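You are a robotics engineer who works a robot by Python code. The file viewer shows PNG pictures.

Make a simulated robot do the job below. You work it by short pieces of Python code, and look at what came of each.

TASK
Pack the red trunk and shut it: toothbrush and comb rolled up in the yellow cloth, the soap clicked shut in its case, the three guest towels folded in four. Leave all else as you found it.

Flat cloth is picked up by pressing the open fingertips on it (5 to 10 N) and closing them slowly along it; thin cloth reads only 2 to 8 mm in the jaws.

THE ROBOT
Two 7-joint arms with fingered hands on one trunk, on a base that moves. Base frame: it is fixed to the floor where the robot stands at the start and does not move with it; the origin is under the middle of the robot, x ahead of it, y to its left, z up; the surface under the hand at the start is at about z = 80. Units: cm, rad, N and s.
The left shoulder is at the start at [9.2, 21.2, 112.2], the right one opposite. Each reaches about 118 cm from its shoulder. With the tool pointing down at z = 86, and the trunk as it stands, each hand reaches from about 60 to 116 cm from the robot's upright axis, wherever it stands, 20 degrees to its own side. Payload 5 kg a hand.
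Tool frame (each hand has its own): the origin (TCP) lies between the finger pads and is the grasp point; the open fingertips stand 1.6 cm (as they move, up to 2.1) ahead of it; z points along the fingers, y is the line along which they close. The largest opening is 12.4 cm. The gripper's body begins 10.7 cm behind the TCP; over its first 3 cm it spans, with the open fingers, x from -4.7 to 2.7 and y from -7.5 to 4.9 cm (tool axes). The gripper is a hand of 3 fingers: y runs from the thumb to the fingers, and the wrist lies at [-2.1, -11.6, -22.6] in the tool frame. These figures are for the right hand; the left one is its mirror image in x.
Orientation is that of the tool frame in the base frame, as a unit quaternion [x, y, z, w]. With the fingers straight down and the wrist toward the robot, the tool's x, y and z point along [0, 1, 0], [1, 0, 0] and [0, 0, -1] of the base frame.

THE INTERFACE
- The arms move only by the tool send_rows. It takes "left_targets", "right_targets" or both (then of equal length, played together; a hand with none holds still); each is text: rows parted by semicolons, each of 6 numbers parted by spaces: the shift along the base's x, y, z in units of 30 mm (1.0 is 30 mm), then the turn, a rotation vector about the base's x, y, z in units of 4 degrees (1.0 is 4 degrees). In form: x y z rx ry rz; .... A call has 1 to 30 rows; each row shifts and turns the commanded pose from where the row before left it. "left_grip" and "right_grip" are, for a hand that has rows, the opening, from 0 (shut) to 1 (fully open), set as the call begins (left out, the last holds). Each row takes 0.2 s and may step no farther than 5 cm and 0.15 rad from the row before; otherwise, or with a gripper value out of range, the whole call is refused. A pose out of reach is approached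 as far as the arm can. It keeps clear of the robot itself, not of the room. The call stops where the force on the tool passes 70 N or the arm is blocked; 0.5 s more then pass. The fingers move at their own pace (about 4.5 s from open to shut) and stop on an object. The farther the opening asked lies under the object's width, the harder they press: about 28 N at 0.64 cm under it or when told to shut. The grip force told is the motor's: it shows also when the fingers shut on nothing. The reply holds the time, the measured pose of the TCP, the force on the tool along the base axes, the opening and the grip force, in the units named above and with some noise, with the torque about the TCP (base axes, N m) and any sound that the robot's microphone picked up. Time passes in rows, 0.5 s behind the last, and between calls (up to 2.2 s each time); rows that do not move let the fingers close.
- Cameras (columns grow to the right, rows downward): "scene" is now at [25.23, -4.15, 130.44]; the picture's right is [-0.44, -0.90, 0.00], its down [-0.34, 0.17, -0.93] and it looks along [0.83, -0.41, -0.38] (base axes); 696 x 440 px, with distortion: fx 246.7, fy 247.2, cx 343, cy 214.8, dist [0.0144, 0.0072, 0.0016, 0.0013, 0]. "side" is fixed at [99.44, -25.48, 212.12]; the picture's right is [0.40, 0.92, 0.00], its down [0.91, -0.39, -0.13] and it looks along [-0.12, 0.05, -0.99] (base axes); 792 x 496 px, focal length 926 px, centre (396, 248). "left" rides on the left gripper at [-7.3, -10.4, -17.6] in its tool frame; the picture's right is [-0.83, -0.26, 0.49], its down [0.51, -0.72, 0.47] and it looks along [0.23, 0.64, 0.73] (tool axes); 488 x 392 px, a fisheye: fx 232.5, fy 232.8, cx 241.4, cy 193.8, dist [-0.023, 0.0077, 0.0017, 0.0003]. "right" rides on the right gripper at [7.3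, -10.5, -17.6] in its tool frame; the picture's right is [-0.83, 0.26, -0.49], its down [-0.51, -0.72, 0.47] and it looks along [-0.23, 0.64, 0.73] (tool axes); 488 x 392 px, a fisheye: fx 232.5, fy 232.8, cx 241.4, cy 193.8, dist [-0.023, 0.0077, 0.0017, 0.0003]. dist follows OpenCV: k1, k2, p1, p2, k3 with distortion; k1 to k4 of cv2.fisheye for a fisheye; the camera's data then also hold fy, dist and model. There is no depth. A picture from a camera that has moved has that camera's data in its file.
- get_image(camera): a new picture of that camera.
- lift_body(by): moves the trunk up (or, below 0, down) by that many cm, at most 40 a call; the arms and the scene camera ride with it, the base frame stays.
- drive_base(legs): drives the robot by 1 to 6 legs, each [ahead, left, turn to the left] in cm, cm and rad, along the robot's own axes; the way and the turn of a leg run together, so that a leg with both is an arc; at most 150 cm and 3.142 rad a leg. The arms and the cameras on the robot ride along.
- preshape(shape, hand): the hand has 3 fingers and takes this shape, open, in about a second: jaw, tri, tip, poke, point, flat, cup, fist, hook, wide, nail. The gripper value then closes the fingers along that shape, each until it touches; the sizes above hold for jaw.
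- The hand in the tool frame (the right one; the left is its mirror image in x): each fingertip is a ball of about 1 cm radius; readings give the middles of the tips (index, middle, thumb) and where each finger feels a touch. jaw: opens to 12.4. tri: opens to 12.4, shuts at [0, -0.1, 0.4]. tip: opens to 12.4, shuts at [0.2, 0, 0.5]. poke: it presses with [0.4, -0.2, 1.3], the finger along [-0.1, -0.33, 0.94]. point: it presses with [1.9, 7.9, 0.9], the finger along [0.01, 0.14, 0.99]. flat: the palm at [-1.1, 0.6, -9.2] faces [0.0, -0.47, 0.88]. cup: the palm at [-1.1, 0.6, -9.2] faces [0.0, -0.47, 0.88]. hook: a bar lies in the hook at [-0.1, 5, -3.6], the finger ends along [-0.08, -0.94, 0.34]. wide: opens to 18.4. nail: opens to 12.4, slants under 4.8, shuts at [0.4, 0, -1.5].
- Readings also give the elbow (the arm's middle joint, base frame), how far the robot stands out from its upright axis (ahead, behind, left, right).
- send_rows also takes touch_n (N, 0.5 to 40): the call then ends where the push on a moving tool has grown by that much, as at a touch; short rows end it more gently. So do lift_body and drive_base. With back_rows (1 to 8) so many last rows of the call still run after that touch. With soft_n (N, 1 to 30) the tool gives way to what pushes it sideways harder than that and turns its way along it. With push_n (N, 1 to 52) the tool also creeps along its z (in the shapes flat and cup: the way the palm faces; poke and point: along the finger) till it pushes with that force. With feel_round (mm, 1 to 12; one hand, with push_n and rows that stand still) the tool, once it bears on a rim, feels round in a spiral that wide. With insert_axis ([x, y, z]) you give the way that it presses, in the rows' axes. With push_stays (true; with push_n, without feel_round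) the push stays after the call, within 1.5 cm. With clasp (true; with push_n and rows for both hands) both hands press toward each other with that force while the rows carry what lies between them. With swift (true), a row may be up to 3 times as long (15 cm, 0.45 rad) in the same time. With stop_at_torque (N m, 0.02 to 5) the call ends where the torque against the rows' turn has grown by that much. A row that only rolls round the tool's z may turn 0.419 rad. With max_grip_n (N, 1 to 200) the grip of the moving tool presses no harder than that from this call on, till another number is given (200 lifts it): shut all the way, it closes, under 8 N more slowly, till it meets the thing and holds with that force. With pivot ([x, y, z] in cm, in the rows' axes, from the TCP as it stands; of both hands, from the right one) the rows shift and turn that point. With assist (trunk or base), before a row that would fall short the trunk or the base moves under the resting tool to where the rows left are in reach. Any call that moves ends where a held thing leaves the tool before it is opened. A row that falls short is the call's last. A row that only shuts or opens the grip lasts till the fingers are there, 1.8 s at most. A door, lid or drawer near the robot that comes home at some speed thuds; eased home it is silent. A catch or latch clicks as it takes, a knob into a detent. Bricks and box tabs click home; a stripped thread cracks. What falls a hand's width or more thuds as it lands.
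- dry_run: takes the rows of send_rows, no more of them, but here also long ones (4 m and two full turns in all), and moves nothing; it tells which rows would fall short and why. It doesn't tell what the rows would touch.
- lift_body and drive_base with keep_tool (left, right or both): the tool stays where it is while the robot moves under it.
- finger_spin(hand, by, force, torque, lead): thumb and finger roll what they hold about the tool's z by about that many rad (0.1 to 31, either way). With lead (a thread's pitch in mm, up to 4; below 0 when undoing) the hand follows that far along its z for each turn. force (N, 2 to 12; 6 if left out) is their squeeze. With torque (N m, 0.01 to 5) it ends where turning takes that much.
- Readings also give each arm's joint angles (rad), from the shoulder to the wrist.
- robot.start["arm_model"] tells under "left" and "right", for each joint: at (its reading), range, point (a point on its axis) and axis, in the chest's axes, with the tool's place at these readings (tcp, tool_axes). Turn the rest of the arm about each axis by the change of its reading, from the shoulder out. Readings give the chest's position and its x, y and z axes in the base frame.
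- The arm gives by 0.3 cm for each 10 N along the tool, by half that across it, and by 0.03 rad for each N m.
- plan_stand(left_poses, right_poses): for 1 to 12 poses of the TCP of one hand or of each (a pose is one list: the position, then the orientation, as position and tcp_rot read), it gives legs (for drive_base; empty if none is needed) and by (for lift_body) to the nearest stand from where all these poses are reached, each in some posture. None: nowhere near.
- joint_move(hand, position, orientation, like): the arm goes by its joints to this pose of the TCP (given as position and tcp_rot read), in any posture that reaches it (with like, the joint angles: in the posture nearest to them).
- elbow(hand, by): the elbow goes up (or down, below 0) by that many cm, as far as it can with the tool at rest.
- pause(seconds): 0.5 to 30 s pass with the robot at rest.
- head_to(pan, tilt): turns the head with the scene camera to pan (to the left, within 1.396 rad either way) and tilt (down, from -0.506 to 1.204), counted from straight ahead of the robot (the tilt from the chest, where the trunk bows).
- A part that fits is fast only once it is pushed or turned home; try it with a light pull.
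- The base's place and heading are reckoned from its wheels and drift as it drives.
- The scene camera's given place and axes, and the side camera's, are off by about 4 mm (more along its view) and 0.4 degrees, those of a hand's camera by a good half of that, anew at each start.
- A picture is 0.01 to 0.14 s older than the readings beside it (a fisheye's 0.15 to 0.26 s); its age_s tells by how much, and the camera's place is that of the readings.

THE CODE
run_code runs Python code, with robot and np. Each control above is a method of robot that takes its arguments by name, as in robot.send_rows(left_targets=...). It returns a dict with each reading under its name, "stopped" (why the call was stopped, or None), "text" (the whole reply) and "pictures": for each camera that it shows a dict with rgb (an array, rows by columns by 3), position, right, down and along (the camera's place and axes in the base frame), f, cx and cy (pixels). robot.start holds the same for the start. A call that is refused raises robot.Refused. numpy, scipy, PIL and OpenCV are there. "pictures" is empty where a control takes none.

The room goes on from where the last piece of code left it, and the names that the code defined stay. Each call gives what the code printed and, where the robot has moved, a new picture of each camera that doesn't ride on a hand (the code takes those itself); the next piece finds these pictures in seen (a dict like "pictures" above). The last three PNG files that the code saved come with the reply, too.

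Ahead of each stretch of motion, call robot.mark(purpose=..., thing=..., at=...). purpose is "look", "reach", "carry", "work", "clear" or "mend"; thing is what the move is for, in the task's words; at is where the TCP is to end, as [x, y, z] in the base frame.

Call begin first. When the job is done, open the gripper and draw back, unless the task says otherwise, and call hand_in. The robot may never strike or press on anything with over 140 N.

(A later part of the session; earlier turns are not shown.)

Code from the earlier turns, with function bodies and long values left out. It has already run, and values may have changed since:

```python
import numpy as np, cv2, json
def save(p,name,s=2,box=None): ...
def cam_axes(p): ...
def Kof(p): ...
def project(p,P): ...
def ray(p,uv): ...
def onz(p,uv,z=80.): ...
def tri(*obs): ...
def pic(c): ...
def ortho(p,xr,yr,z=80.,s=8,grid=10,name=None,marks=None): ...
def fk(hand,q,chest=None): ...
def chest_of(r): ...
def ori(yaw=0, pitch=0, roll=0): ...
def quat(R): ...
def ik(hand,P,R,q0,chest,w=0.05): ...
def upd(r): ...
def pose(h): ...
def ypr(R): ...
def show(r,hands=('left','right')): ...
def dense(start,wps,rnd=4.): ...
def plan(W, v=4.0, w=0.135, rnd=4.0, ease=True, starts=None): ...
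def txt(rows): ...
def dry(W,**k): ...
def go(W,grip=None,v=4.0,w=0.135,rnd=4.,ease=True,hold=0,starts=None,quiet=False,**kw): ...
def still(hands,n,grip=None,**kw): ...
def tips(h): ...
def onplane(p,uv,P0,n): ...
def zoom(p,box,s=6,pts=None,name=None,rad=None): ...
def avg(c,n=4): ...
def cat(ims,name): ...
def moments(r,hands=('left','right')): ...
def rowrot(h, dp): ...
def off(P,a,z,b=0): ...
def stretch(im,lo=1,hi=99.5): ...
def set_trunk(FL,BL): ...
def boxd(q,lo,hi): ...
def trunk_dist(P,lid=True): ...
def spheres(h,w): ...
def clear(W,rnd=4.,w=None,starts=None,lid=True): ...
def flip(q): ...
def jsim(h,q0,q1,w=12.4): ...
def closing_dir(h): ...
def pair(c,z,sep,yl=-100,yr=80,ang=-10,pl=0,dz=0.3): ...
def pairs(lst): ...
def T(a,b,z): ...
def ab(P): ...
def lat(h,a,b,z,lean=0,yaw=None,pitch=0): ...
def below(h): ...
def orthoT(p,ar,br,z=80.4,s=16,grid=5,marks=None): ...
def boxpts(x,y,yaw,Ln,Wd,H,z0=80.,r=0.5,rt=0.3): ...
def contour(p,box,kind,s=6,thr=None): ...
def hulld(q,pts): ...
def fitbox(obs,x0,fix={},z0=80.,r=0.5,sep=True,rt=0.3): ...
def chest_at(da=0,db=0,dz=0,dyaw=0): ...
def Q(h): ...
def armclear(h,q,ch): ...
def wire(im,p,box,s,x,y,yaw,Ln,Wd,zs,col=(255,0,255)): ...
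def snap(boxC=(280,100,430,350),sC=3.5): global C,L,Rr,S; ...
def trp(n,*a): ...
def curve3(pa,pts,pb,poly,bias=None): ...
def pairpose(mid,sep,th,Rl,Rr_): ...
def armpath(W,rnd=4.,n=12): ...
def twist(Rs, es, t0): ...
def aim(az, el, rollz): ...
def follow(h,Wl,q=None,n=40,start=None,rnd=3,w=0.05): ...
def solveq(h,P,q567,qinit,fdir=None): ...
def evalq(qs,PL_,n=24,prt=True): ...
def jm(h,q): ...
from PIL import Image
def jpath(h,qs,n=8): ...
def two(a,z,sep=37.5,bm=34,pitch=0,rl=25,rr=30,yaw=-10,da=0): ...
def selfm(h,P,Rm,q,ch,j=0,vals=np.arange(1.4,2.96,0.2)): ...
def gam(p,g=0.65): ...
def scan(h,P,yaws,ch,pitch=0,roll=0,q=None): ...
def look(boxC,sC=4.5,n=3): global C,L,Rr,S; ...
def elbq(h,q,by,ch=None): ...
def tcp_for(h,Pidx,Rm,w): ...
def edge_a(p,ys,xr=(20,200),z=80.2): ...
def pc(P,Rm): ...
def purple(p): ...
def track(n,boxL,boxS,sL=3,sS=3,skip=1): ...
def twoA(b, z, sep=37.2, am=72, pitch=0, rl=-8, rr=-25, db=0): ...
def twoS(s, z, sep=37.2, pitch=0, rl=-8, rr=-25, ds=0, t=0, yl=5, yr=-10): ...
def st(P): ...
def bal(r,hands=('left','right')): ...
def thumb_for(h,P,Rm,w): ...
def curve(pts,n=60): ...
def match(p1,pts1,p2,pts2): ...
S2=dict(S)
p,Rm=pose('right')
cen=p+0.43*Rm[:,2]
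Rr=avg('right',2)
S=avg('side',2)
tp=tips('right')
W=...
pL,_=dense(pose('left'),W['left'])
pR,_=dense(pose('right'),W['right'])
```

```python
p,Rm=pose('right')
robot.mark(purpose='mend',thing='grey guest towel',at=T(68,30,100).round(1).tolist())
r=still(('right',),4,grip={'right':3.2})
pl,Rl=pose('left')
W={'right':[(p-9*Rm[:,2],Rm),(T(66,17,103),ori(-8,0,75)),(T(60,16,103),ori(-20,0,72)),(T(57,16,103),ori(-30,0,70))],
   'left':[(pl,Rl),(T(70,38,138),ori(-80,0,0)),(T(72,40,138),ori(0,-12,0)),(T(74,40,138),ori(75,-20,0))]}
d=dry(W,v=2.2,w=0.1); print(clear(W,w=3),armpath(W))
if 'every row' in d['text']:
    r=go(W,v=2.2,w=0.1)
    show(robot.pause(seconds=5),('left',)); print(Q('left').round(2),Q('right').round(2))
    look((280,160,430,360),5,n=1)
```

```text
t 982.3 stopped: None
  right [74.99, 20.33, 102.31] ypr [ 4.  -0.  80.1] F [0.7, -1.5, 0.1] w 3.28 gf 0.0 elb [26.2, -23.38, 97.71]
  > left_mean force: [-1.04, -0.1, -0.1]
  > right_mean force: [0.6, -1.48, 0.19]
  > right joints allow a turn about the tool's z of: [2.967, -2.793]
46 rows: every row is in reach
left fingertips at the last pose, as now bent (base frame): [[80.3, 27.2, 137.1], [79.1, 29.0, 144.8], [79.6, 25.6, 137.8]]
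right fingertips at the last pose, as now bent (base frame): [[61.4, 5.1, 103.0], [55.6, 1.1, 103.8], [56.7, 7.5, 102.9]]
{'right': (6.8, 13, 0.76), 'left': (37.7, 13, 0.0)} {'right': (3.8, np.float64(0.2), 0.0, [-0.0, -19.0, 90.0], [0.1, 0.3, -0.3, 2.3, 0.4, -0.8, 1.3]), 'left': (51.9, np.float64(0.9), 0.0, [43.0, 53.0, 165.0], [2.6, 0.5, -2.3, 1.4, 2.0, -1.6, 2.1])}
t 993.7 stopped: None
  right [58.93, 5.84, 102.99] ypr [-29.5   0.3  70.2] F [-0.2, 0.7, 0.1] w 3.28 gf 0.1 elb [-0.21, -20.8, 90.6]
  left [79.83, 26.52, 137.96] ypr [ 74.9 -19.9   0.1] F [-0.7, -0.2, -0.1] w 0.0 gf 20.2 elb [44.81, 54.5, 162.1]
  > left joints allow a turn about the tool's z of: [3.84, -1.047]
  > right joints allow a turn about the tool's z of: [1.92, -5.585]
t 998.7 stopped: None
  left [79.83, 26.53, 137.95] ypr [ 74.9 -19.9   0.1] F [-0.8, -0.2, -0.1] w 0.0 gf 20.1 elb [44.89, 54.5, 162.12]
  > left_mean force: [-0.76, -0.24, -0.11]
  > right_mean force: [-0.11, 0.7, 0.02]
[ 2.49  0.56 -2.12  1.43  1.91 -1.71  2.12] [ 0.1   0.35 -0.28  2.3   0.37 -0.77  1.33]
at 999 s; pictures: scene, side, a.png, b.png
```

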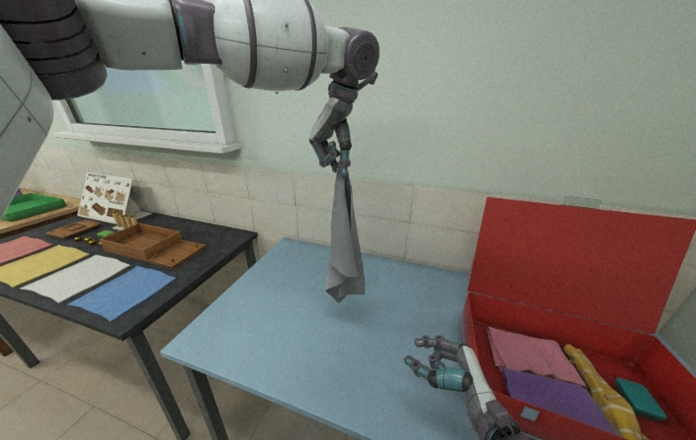

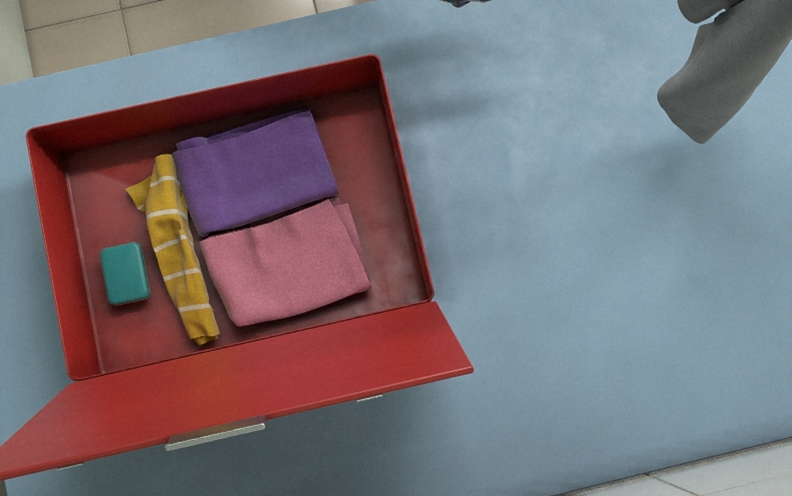

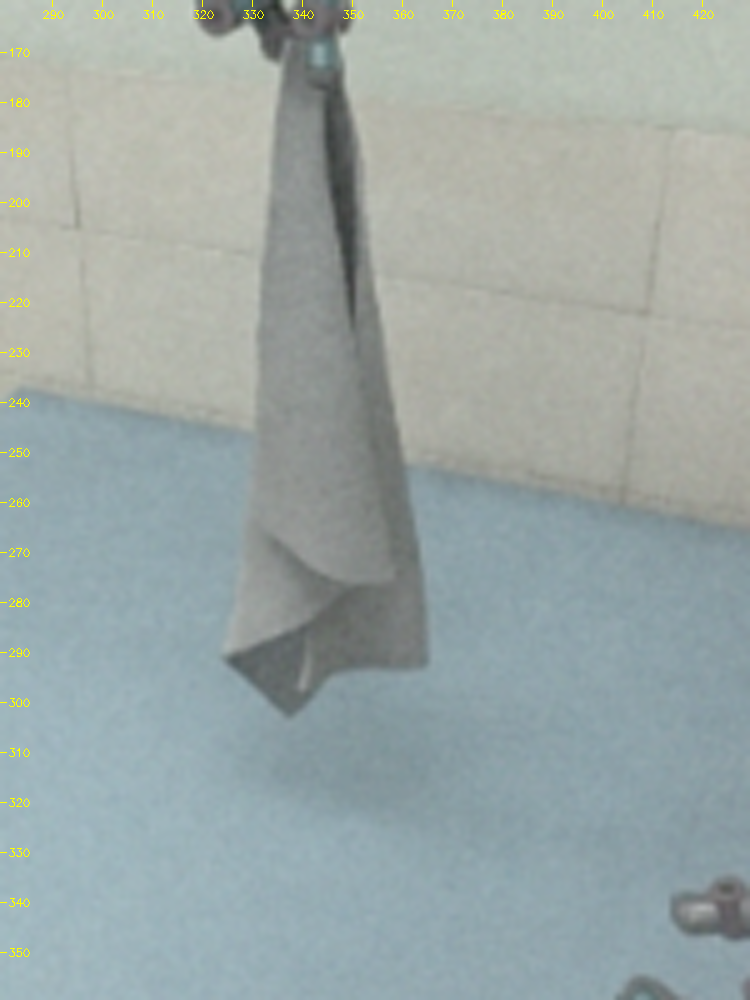

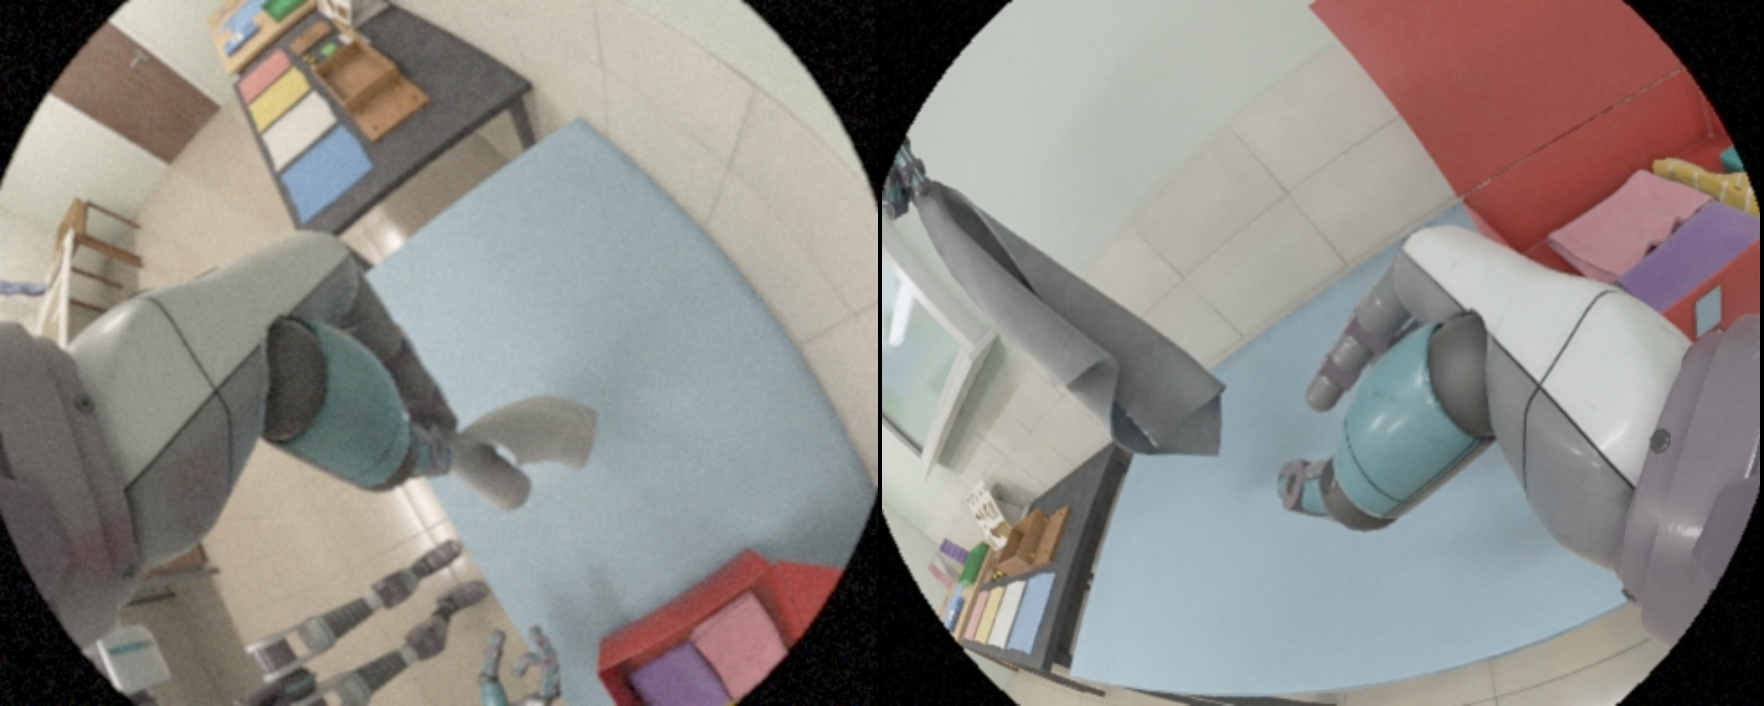

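```python
Rr=avg('right',2); S=avg('side',2); C=avg('scene',3); L=avg('left',2)
cat([zoom(gam(Rr),(80,165,200,265),8),zoom(gam(C),(315,245,375,310),12.3)],'a.png')
cat([zoom(gam(L),(240,205,345,295),8),zoom(gam(S),(645,0,792,155),4.6)],'b.png')
P0=pose('left')[0]+0.4*pose('left')[1][:,2]
for n,a in (('B',((Rr,(153,248.5)),(C,(340,297.5)))),('fold',((Rr,(190,214)),(C,(365,293)))),('C',((Rr,(188,252)),(C,(337.5,302.5)))),('v',((Rr,(128,244)),(C,(324,291))))):
    X=trp(n,*a); print('   dist',np.linalg.norm(X-P0).round(1),project(S,X[None]).round(0),project(L,X[None]).round(0))
```

```text
B [69.  38.9] 100.7 [0.05 0.05]
   dist 37.3 [[697.  20.]] [[283. 257.]]
fold [76.1 32.6] 98.5 [0.4 0.4]
   dist 39.8 [[658.  90.]] [[321. 261.]]
C [77.4 42.8] 89.7 [0.32 0.32]
   dist 48.1 [[715. 101.]] [[308. 227.]]
v [68.2 43. ] 103.8 [1.14 1.14]
   dist 34.4 [[736.  -3.]] [[269. 245.]]
at 1000 s; pictures: a.png, b.png
```

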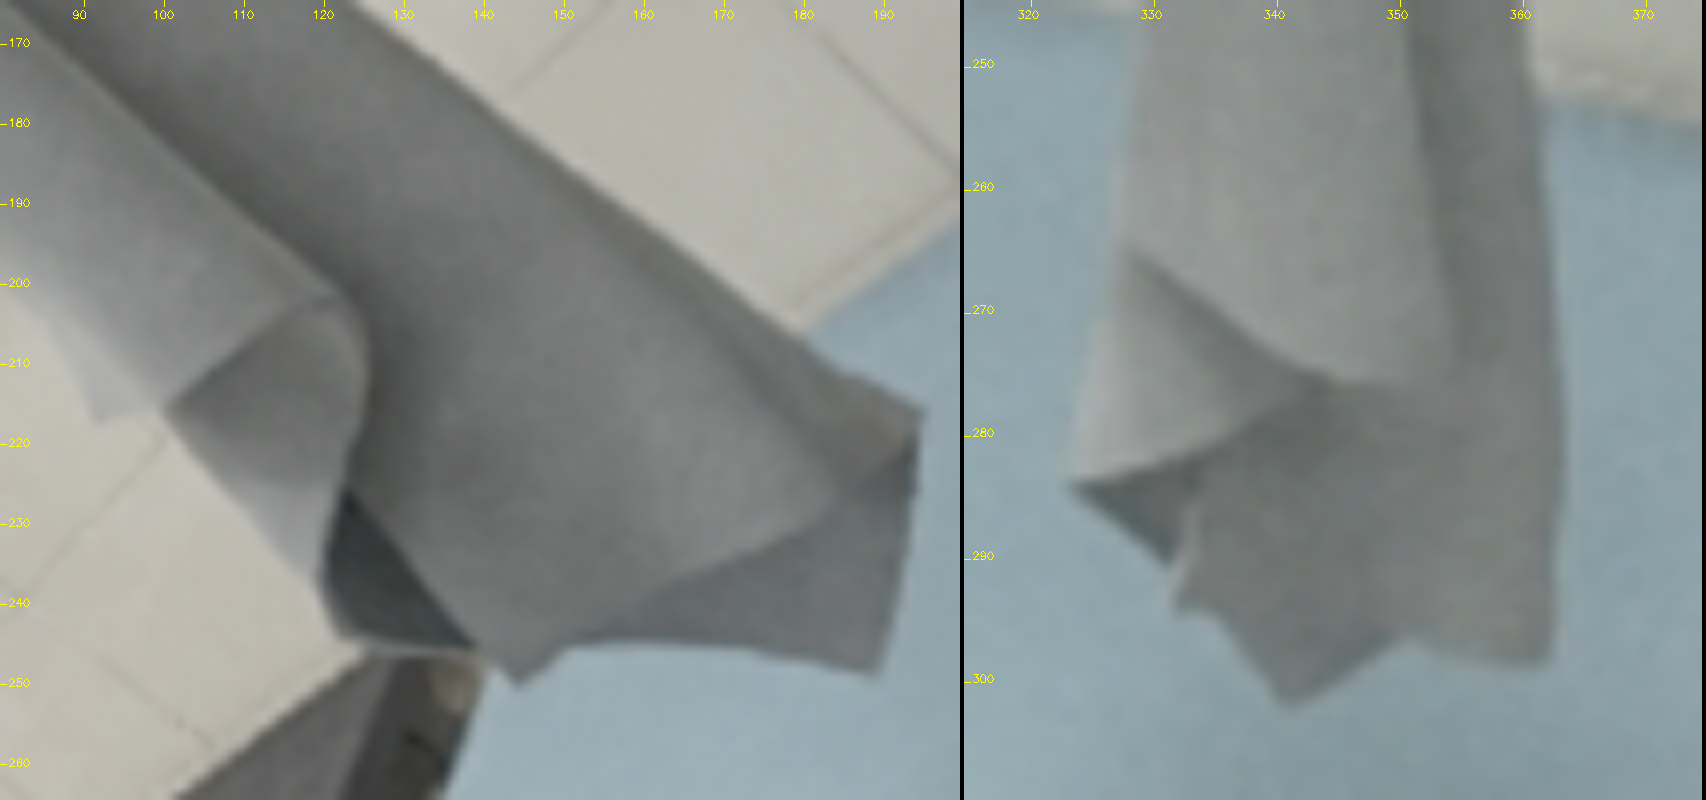

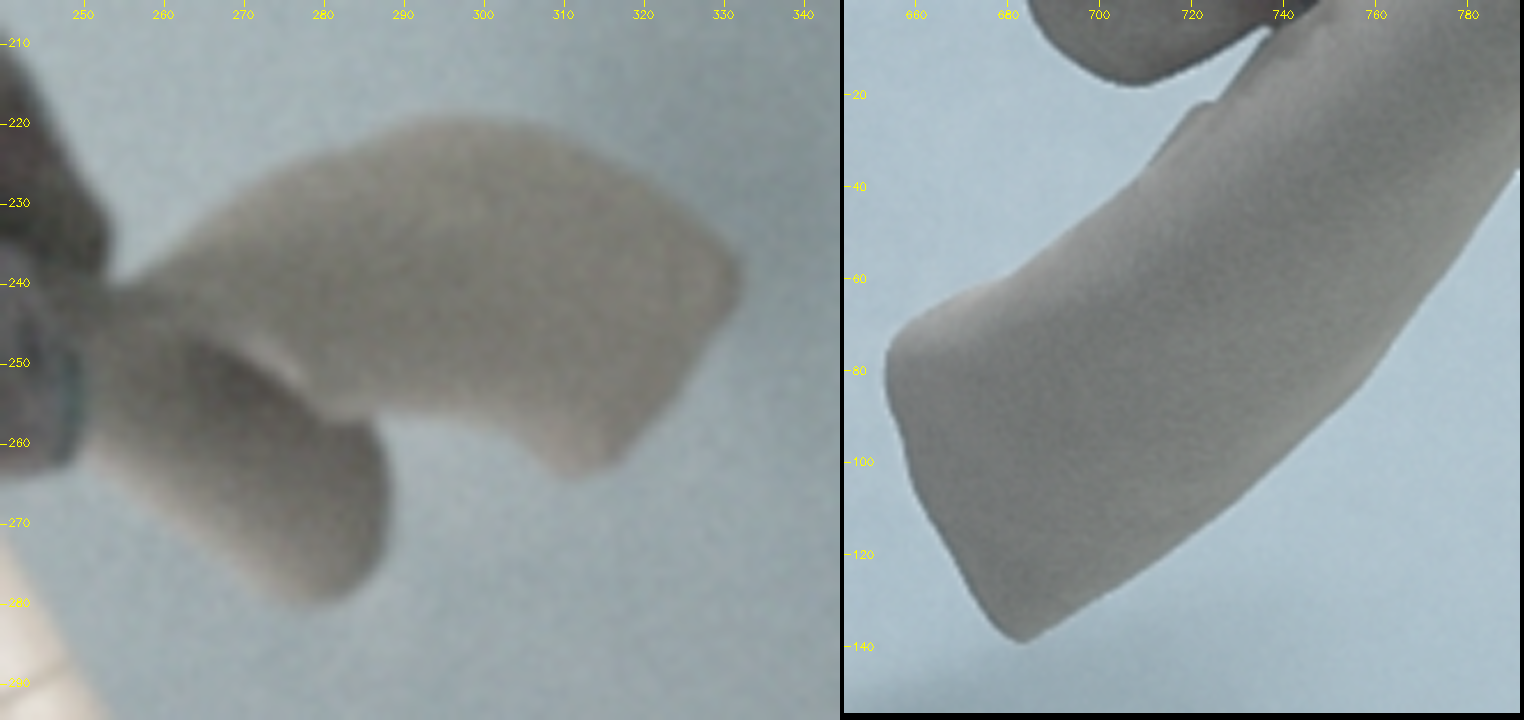

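```python
show(robot.pause(seconds=4),('left',))
fr=[];obs=[]
for k in range(6):
    rr_=pic('right'); c=pic('scene'); obs.append((c,rr_))
    a=cv2.resize(gam(c)['rgb'][250:310,315:375],None,fx=5,fy=5,interpolation=cv2.INTER_CUBIC)
    b=cv2.resize(gam(rr_)['rgb'][170:270,90:200],(300,273),interpolation=cv2.INTER_CUBIC)
    fr.append(np.r_[a,b])
    for j in range(2): pic('side')
Image.fromarray(np.concatenate(fr,1)).save('b.png')
C,Rr=obs[-1]
cat([zoom(gam(Rr),(80,165,200,265),8),zoom(gam(C),(315,245,375,310),12.3)],'a.png')
```

```text
t 1004.4 stopped: None
  left [79.83, 26.53, 137.95] ypr [ 74.9 -19.9   0.1] F [-0.8, -0.2, -0.1] w 0.0 gf 19.8 elb [44.89, 54.5, 162.12]
  > left_mean force: [-0.75, -0.21, -0.09]
  > right_mean force: [-0.11, 0.76, 0.0]
at 1005 s; pictures: scene, side, b.png, a.png
```

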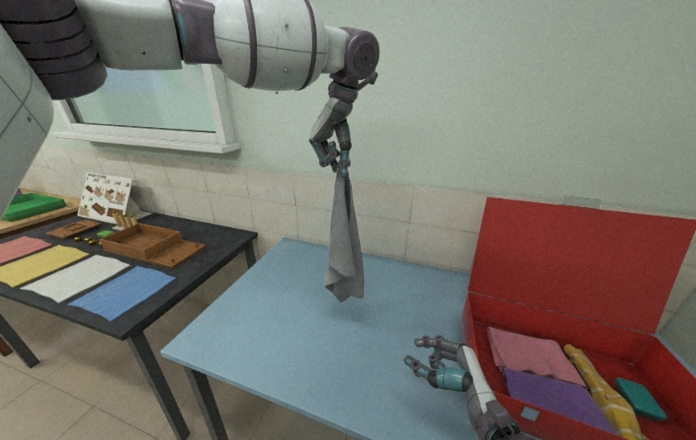

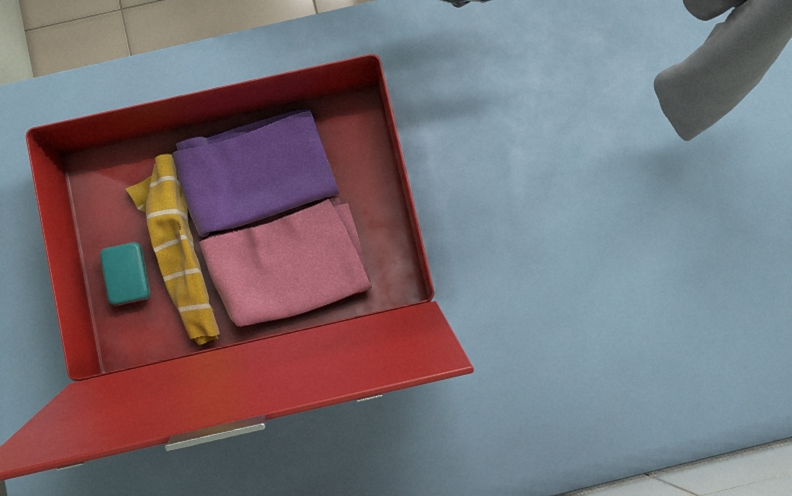

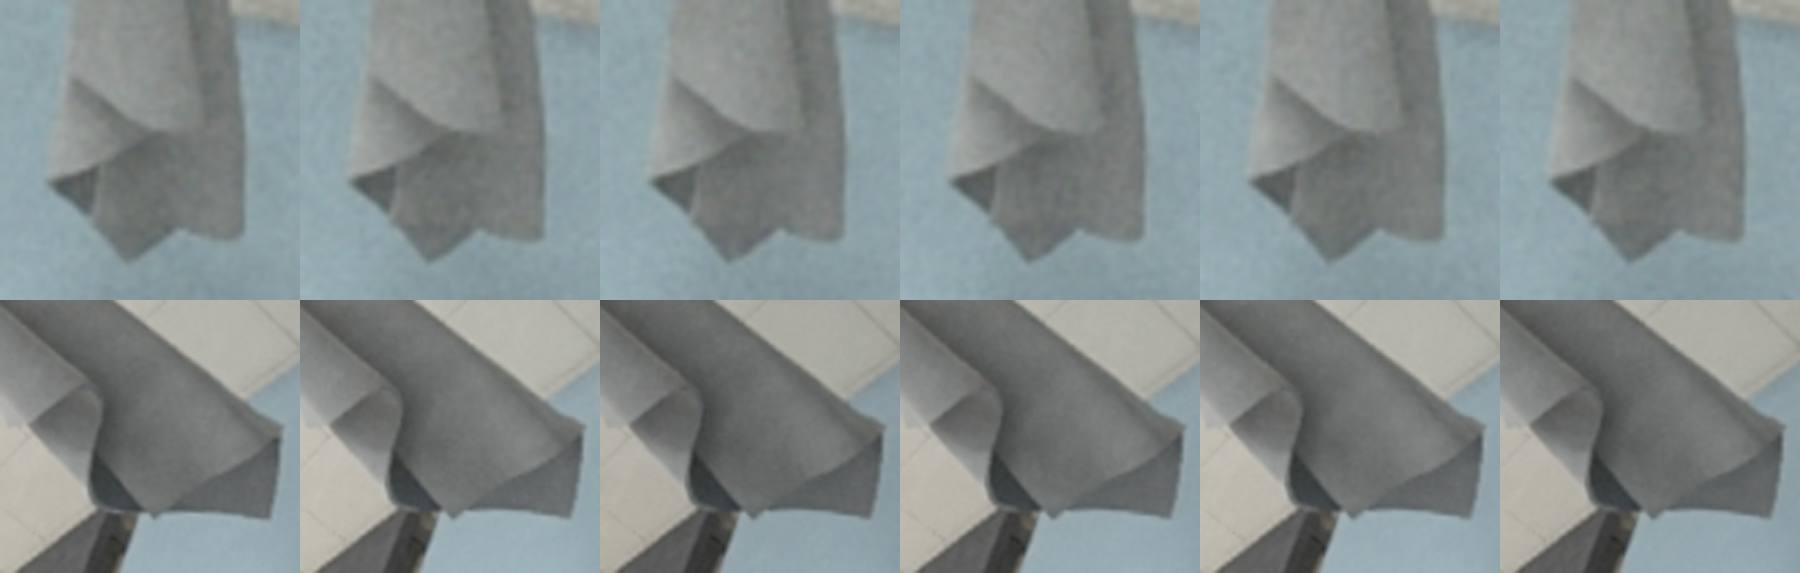

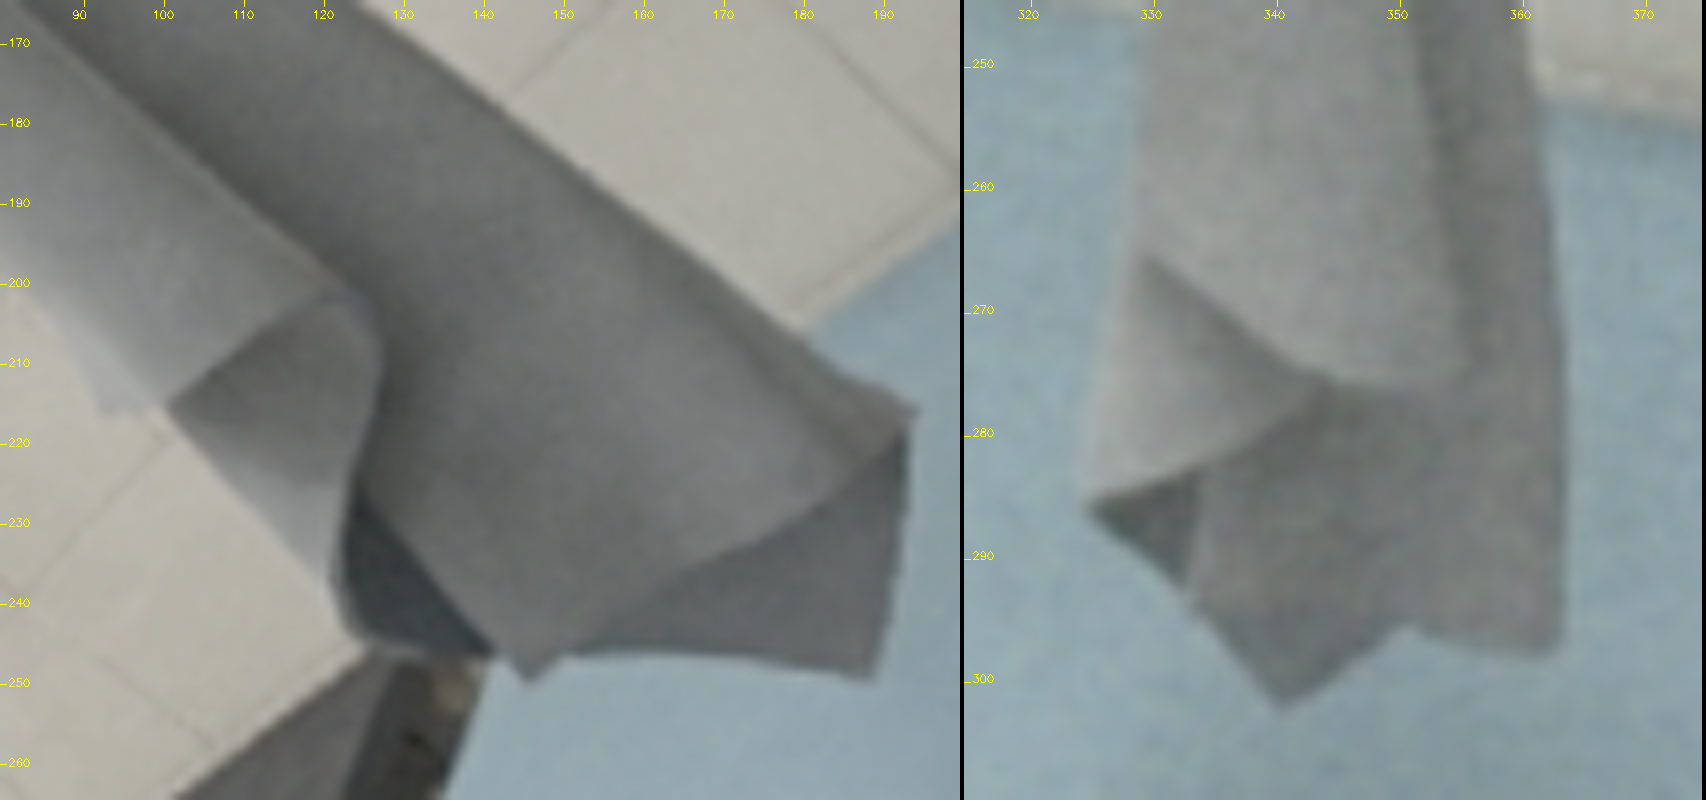

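```python
S=pic('side')
PB=trp('B',(Rr,(145.5,250)),(C,(332.5,294))); print(np.linalg.norm(PB-P0),project(S,PB[None]))
print('long edge'); EL=match(C,[(332.5,293),(333.2,288),(333.8,283)],Rr,[(145.5,250),(135,238),(124,225)])
print('short edge'); ES=match(C,[(338,294.5),(345,295),(351,295.5),(357,297),(362,297)],Rr,[(145.5,250),(152,245),(165,236),(180,229),(192,218)])
print('other layer'); EO=match(Rr,[(101,215),(112,206),(122,201),(127,208),(125,222),(122,233),(122,242),(127,246),(140,246),(160,246),(188,250)],C,[(329,265),(336,271),(343,275),(352,276),(355,274),(344,276),(334,282),(324.5,286),(332,292),(340.5,302)])
trp('D',(Rr,(93,216)),(C,(329,260)))
```

```text
B [69.5 41.5] 100.9 [0.15 0.15]
37.00735034576253 [[718.324  18.769]]
long edge
(332.5, 293) [146. 250.] [69.8 41.7] 100.9 [0.03 0.03] 37.0
(333.2, 288) [140. 244.] [70.2 41.6] 102.5 [0. 0.] 35.3
(333.8, 283) [134. 237.] [70.6 41.5] 104.1 [0. 0.] 33.6
short edge
(338, 294.5) [149. 247.] [69.4 39.7] 101.2 [0. 0.] 36.7
(345, 295) [157. 241.] [70.2 37.7] 100.8 [0.01 0.01] 37.0
(351, 295.5) [166. 236.] [71.1 36.1] 100.4 [0. 0.] 37.5
(357, 297) [175. 231.] [71.7 34.3] 99.8 [0. 0.] 38.3
(362, 297) [183. 226.] [72.9 33. ] 99.1 [0.01 0.01] 39.1
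other layer
(101, 215) [345. 275.] [65.5 36.1] 112.6 [0. 0.] 26.7
(112, 206) [353. 274.] [67.  34.5] 112.1 [0.01 0.01] 27.0
(122, 201) [355. 274.] [68.9 34.2] 111.0 [0.17 0.17] 27.6
(127, 208) [353. 276.] [69.5 35.2] 109.6 [0.02 0.02] 28.7
(125, 222) [342. 277.] [69.6 38.6] 107.9 [0.03 0.03] 30.0
(122, 233) [336. 281.] [68.4 40. ] 107.2 [0.02 0.02] 30.9
(122, 242) [330. 284.] [68.  41.8] 105.9 [0.03 0.03] 32.3
(127, 246) [327. 285.] [68.9 43.1] 104.3 [0.01 0.01] 33.8
(140, 246) [326. 285.] [72.1 44.7] 101.1 [0.03 0.03] 36.8
(160, 246) [326. 285.] [78.1 47.6] 95.1 [0.01 0.01] 43.4
(188, 250) [338. 298.] [79.1 43.6] 89.3 [0.01 0.01] 48.7
D [69.2 42.4] 113.2 [0.22 0.22]
at 1005 s; pictures: none, as the robot has not moved
```

```python
print(np.round(robot.start['arm_model']['left']['range'],2).tolist())
for pos,yw,pit in (((76,40,138),75,15),((76,40,138),60,25),((76,40,138),45,35),((78,44,138),60,35),((78,44,138),75,30),((76,40,136),30,45)):
    Wl=[(T(*pos),ori(yw,pit,0))]
    print(pos,yw,pit); dry({'left':Wl}); print(follow('left',Wl,n=2).round(1)[-1:])
```

```text
[[-1.15, 2.97], [-0.4, 2.57], [-2.57, 2.57], [0.03, 2.51], [-2.86, 2.86], [-2.01, 2.01], [-3.0, 3.0]]
(76, 40, 138) 75 15
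7 rows: every row is in reach
left fingertips at the last pose, as now bent (base frame): [[82.4, 27.0, 137.7], [80.0, 24.5, 144.8], [81.0, 25.7, 137.5]]
[[  1.    2.5   0.3  -2.3   1.4   1.6  -1.9   2.2   0.   46.1  42.4 165.8]]
(76, 40, 138) 60 25
8 rows: every row is in reach
left fingertips at the last pose, as now bent (base frame): [[82.6, 26.8, 137.8], [79.0, 24.0, 144.4], [81.0, 26.0, 137.4]]
[[  1.    2.6   0.3  -2.3   1.6   1.4  -1.8   2.1   0.   44.8  43.8 167. ]]
(76, 40, 138) 45 35
10 rows: every row is in reach
left fingertips at the last pose, as now bent (base frame): [[82.8, 26.6, 138.0], [77.8, 24.1, 143.7], [81.0, 26.3, 137.3]]
[[  1.    2.6   0.4  -2.3   1.8   1.1  -1.7   2.1   0.   44.3  47.7 166.3]]
(78, 44, 138) 60 35
9 rows: every row is in reach
left fingertips at the last pose, as now bent (base frame): [[85.3, 30.4, 138.0], [81.2, 26.7, 143.7], [83.8, 29.7, 137.3]]
[[  1.    2.5   0.3  -2.4   1.6   1.3  -1.8   2.1   0.   45.7  43.6 166. ]]
(78, 44, 138) 75 30
9 rows: every row is in reach
left fingertips at the last pose, as now bent (base frame): [[85.1, 30.6, 137.9], [82.2, 26.5, 144.1], [83.8, 29.5, 137.3]]
[[  1.    2.5   0.2  -2.4   1.4   1.5  -1.9   2.2   0.   46.8  39.2 165.5]]
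(76, 40, 136) 30 45
12 rows: every row is in reach
left fingertips at the last pose, as now bent (base frame): [[82.9, 26.3, 136.2], [76.6, 24.8, 140.8], [81.3, 26.6, 135.2]]
[[  1.    2.6   0.5  -2.4   2.    0.8  -1.7   2.1   0.   44.   51.6 164.9]]
at 1005 s; pictures: scene, side
```

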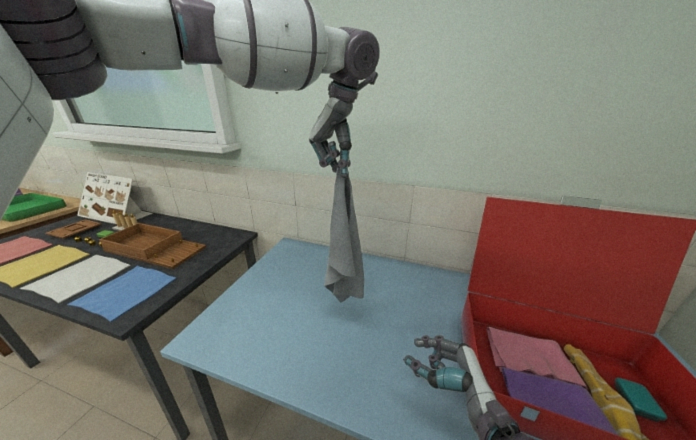

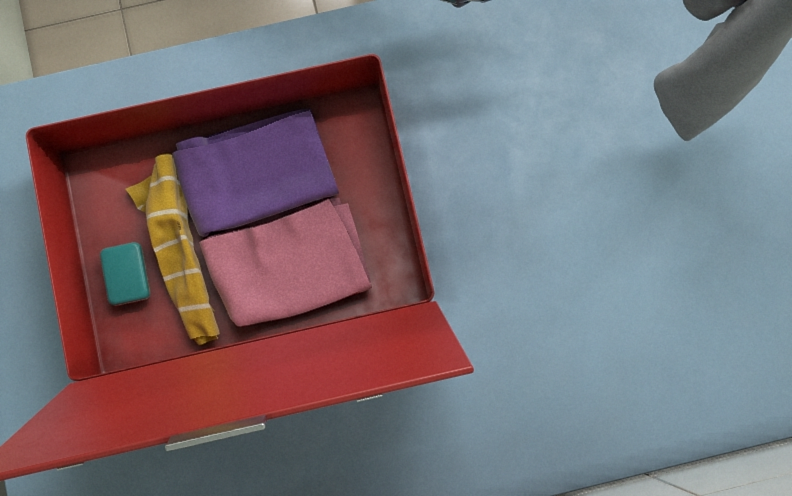

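```python
r=go({'left':[(T(76,41,138),ori(72,30,0))]},w=0.07,v=1.0)
show(robot.pause(seconds=5),('left',))
Rr=pic('right'); C=pic('scene'); L=pic('left'); S=pic('side')
cat([zoom(gam(Rr),(50,120,220,290),5.5),zoom(gam(C),(300,170,390,320),6.2)],'a.png')
cat([zoom(gam(L),(220,220,420,392),5),zoom(gam(S),(600,0,792,170),5)],'b.png')
```

```text
t 1008.2 stopped: None
  left [82.02, 27.19, 137.97] ypr [72.2 29.6 -0.3] F [-1.0, -0.1, -0.4] w 0.0 gf 19.7 elb [45.8, 39.1, 166.58]
  > left joints allow a turn about the tool's z of: [4.014, -0.524]
t 1013.3 stopped: None
  left [82.0, 27.15, 137.98] ypr [72.1 29.6 -0.3] F [-1.1, 0.0, -0.3] w 0.0 gf 19.7 elb [45.8, 39.1, 166.58]
  > left_mean force: [-1.07, -0.04, -0.43]
  > right_mean force: [-0.07, 0.68, 0.14]
at 1014 s; pictures: scene, side, a.png, b.png
```

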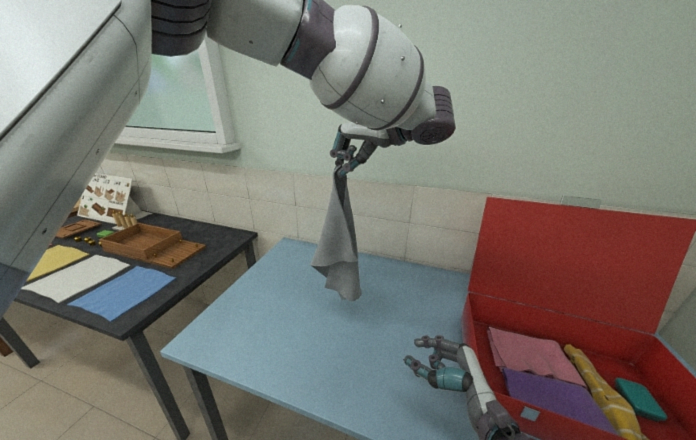

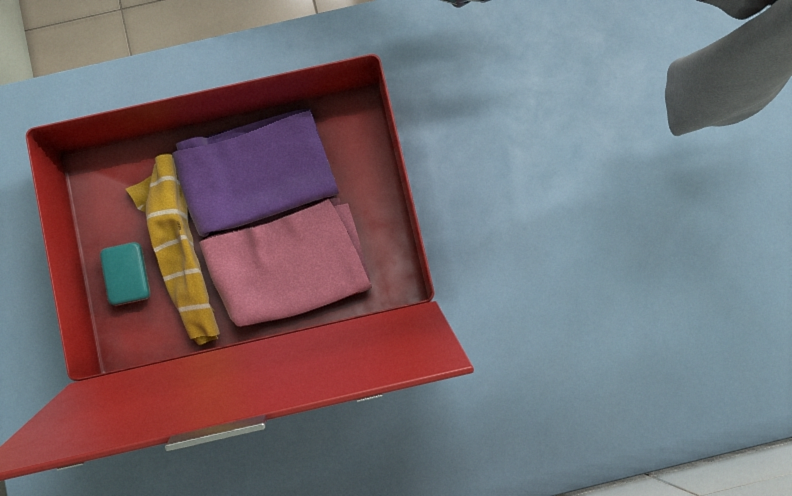

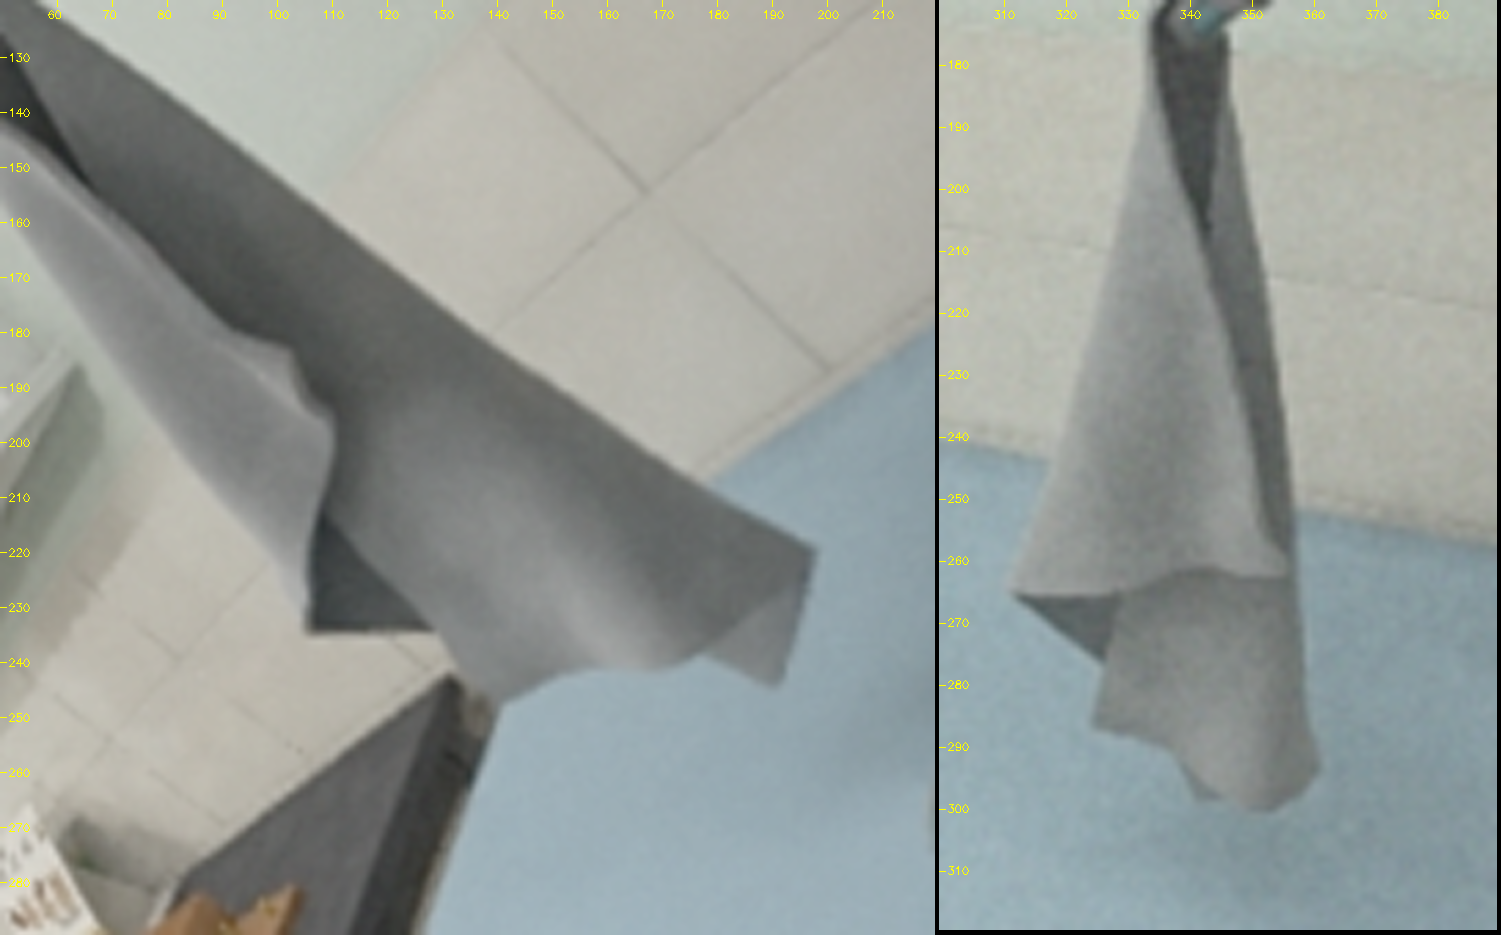

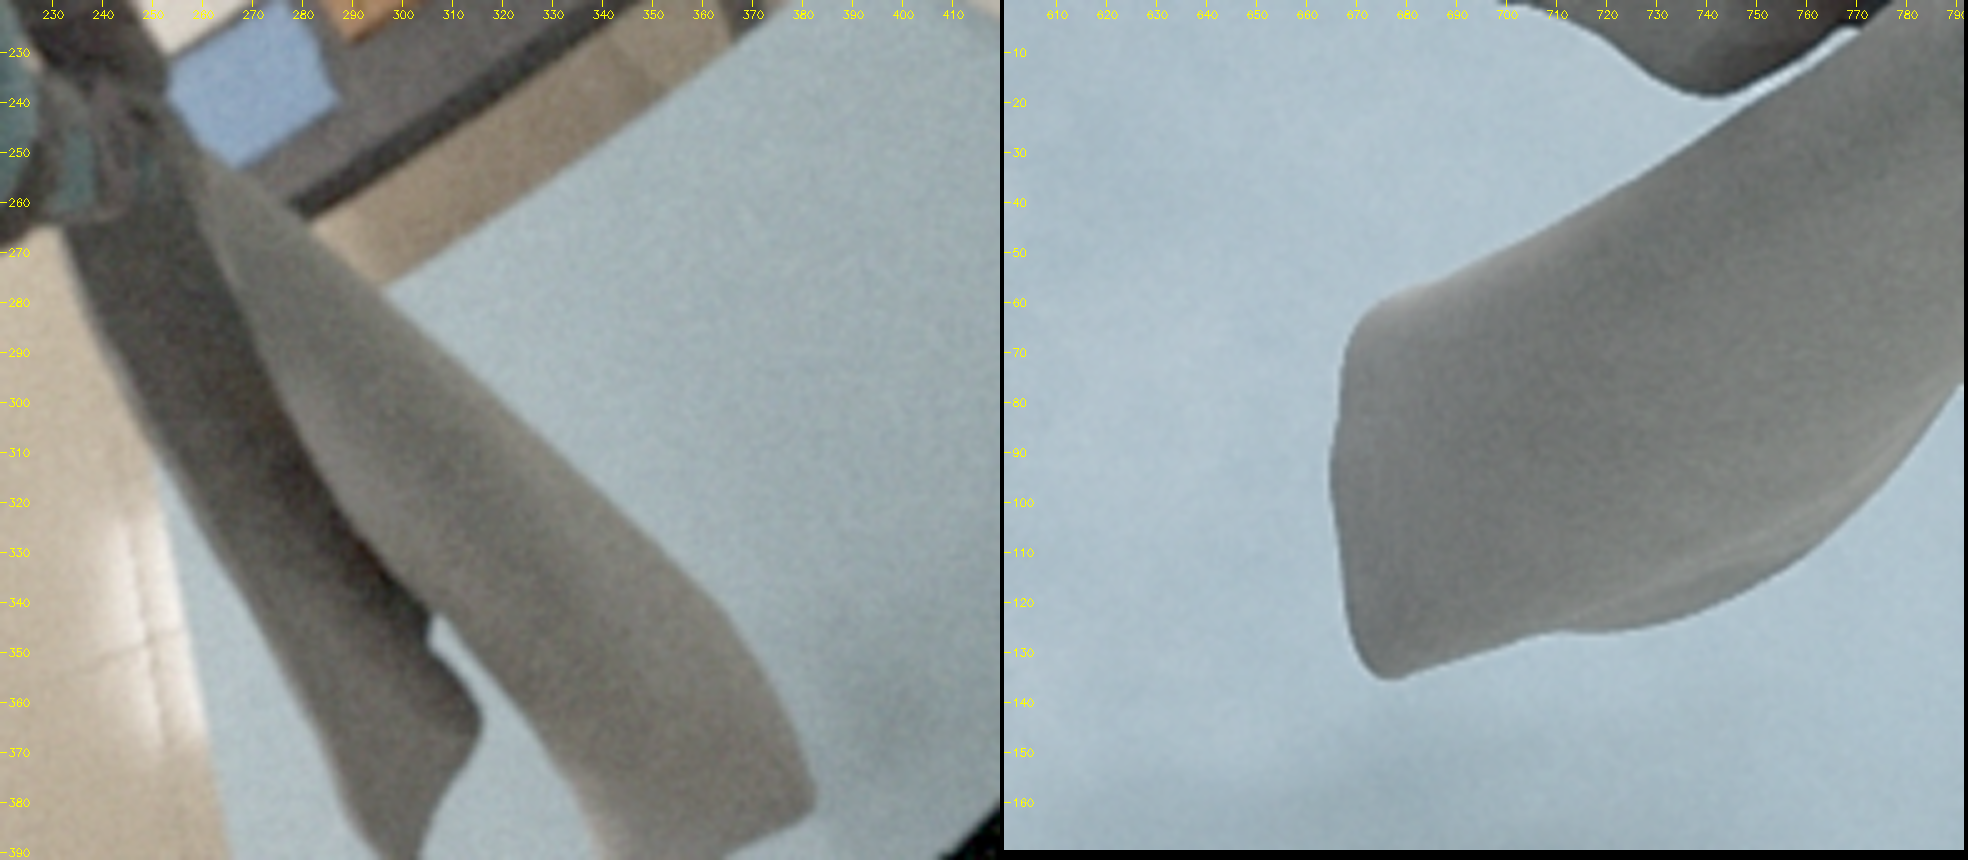

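```python
P0=pose('left')[0]+0.4*pose('left')[1][:,2]
PB=trp('B',(Rr,(140.5,248)),(C,(324,286.5))); print(np.linalg.norm(PB-P0),project(S,PB[None]))
print('long edge'); EL=match(C,[(325,283),(326.5,276),(328,270),(329,266)],Rr,[(140.5,248),(129,234),(118,223),(108,213)])
print('short edge'); ES=match(C,[(328,287.5),(333,289),(338,291),(345,298),(352,300.5),(361,294)],Rr,[(140.5,248),(150,243),(160,241),(171,241),(180,237),(190,229),(198,219)])
print('other layer'); EO=match(C,[(355,262),(341,261.5),(331,264.5),(320,265.5),(311.5,265.5),(318,270),(326,276)],Rr,[(103,184),(110,197),(108,213),(106,225),(105.5,234.5),(129,234.5)])
```

```text
B [72.2 45.5] 100.5 [0.19 0.19]
37.621003963918085 [[753.475  32.705]]
long edge
(325, 283) [138. 245.] [72.5 45.3] 101.4 [0.01 0.01] 36.6
(326.5, 276) [130. 236.] [73. 45.] 104.0 [0.01 0.01] 34.0
(328, 270) [122. 227.] [72.9 44.3] 106.6 [0. 0.] 31.4
(329, 266) [116. 221.] [72.8 43.9] 108.3 [0. 0.] 29.6
short edge
(328, 287.5) [141. 248.] [71.3 43.8] 101.1 [0. 0.] 37.0
(333, 289) [147. 245.] [71.4 42.2] 100.8 [0. 0.] 37.1
(338, 291) [151. 243.] [71.2 40.4] 100.7 [0. 0.] 37.2
(345, 298) [145. 245.] [66.6 36.5] 103.4 [0.01 0.01] 35.9
(352, 300.5) [158. 241.] [67.4 34.6] 102.3 [0. 0.] 37.0
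(361, 294) [195. 223.] [77.7 34.6] 95.5 [0.01 0.01] 42.6
other layer
(355, 262) [105. 187.] [69.  34.5] 114.8 [0. 0.] 24.8
(341, 261.5) [109. 203.] [71.4 39.4] 112.1 [0.02 0.02] 26.0
(331, 264.5) [107. 217.] [70.9 42.4] 110.6 [0.01 0.01] 27.5
(320, 265.5) [106. 229.] [71.2 46.2] 109.1 [0.02 0.02] 29.4
(311.5, 265.5) [106. 234.] [72.1 49.4] 107.9 [0.23 0.23] 31.1
(318, 270) [106. 234.] [69.9 46.2] 108.5 [0.16 0.16] 30.2
(326, 276) [106. 234.] [67.4 42.5] 109.2 [0.13 0.13] 29.8
at 1014 s; pictures: none, as the robot has not moved
```

```python
PC=trp('C',(Rr,(191,245)),(C,(341,298.5)))
def Rzy(z,y):
    z=T(*z); z/=np.linalg.norm(z); y=T(*y); y=y-z*(y@z); y/=np.linalg.norm(y); return np.c_[np.cross(y,z),y,z]
Pb=T(72,40,113)
# variant 1: thumb outside, twoS
Wl=[(T(56,20,112),ori(35,0,30)),twoS(-5,125,36.6,rr=-45)[1],(T(60,36,118),Rzy((.9,.35,.1),(0,.5,-.85))),(Pb,Rzy((.4,.2,.9),(.95,-.25,-.4)))]
print(follow('right',Wl,n=9).round(1)); dry({'right':Wl})
# variant 2: thumb inside, two
Wl=[two(56,125,36.6,rr=45)[1],(T(64,26,119),Rzy((.5,.85,.1),(0,0,1))),(Pb,Rzy((.45,.25,.85),(-.95,.25,.4)))]
print(follow('right',Wl,n=9).round(1)); dry({'right':Wl})
```

```text
C [79.6 42.3] 89.6 [0.23 0.23]
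[[  0.    0.1   0.3  -0.3   2.3   0.4  -0.8   1.3   0.   -0.2 -20.8  90.5]
 [  0.5   0.5   0.6  -0.4   2.2   0.9  -1.    0.9   0.   14.4 -33.   98.1]
 [  1.    0.9   0.6  -0.6   2.1   1.3  -1.4   0.5   0.   29.6 -33.9 107.4]
 [  1.5   1.2   0.5  -0.8   2.2   1.1  -1.4   0.    0.   37.9 -29.5 112.7]
 [  2.    1.4   0.4  -1.    2.3   1.   -1.3  -0.5   0.   43.5 -25.5 119. ]
 [  2.5   1.5   0.4  -1.3   2.3   0.7  -1.3  -0.9   0.   45.1 -25.8 123.8]
 [  3.    1.6   0.4  -1.6   2.2   0.3  -1.2  -1.2   0.   45.1 -27.1 126.2]
 [  3.5   1.6   0.2  -1.9   1.9  -0.3  -1.6  -1.3   0.   48.6 -16.1 124.4]
 [  4.    1.4  -0.1  -2.    1.3  -0.7  -1.8  -1.4   0.   47.9  -6.3 118.4]]
45 rows: every row is in reach
right fingertips at the last pose, as now bent (base frame): [[80.3, 25.9, 112.6], [75.4, 27.6, 107.8], [75.7, 28.0, 114.3]]
[[  0.    0.1   0.3  -0.3   2.3   0.4  -0.8   1.3   0.   -0.2 -20.8  90.5]
 [  0.4   0.3   0.5  -0.3   2.4   0.5  -1.1   1.3   0.    9.4 -26.8  93.3]
 [  0.8   0.6   0.5  -0.3   2.4   0.7  -1.4   1.3   0.   21.1 -30.8  99.1]
 [  1.1   0.8   0.5  -0.4   2.4   0.7  -1.4   1.2   0.   25.3 -31.5 101.9]
 [  1.5   0.5   0.5  -0.4   2.3   0.4  -0.6   0.9   0.   15.6 -28.8  95.7]
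 [  1.9   0.5   0.4  -0.6   2.    0.1   0.2   0.7   0.   15.8 -26.4  94.5]
 [  2.2   0.5   0.2  -0.6   1.7  -0.    0.7   0.3   0.   19.3 -15.8  91.9]
 [  2.6   0.6  -0.   -0.5   1.3  -0.2   1.2  -0.1   0.   24.7  -5.4  93.1]
 [  3.    0.9  -0.2  -0.5   0.7  -0.3   1.7  -0.7   0.   35.6   2.2 101.5]]
30 rows: every row is in reach
right fingertips at the last pose, as now bent (base frame): [[75.9, 28.1, 114.5], [75.1, 24.6, 108.4], [80.2, 26.0, 112.2]]
at 1015 s; pictures: scene, side
```

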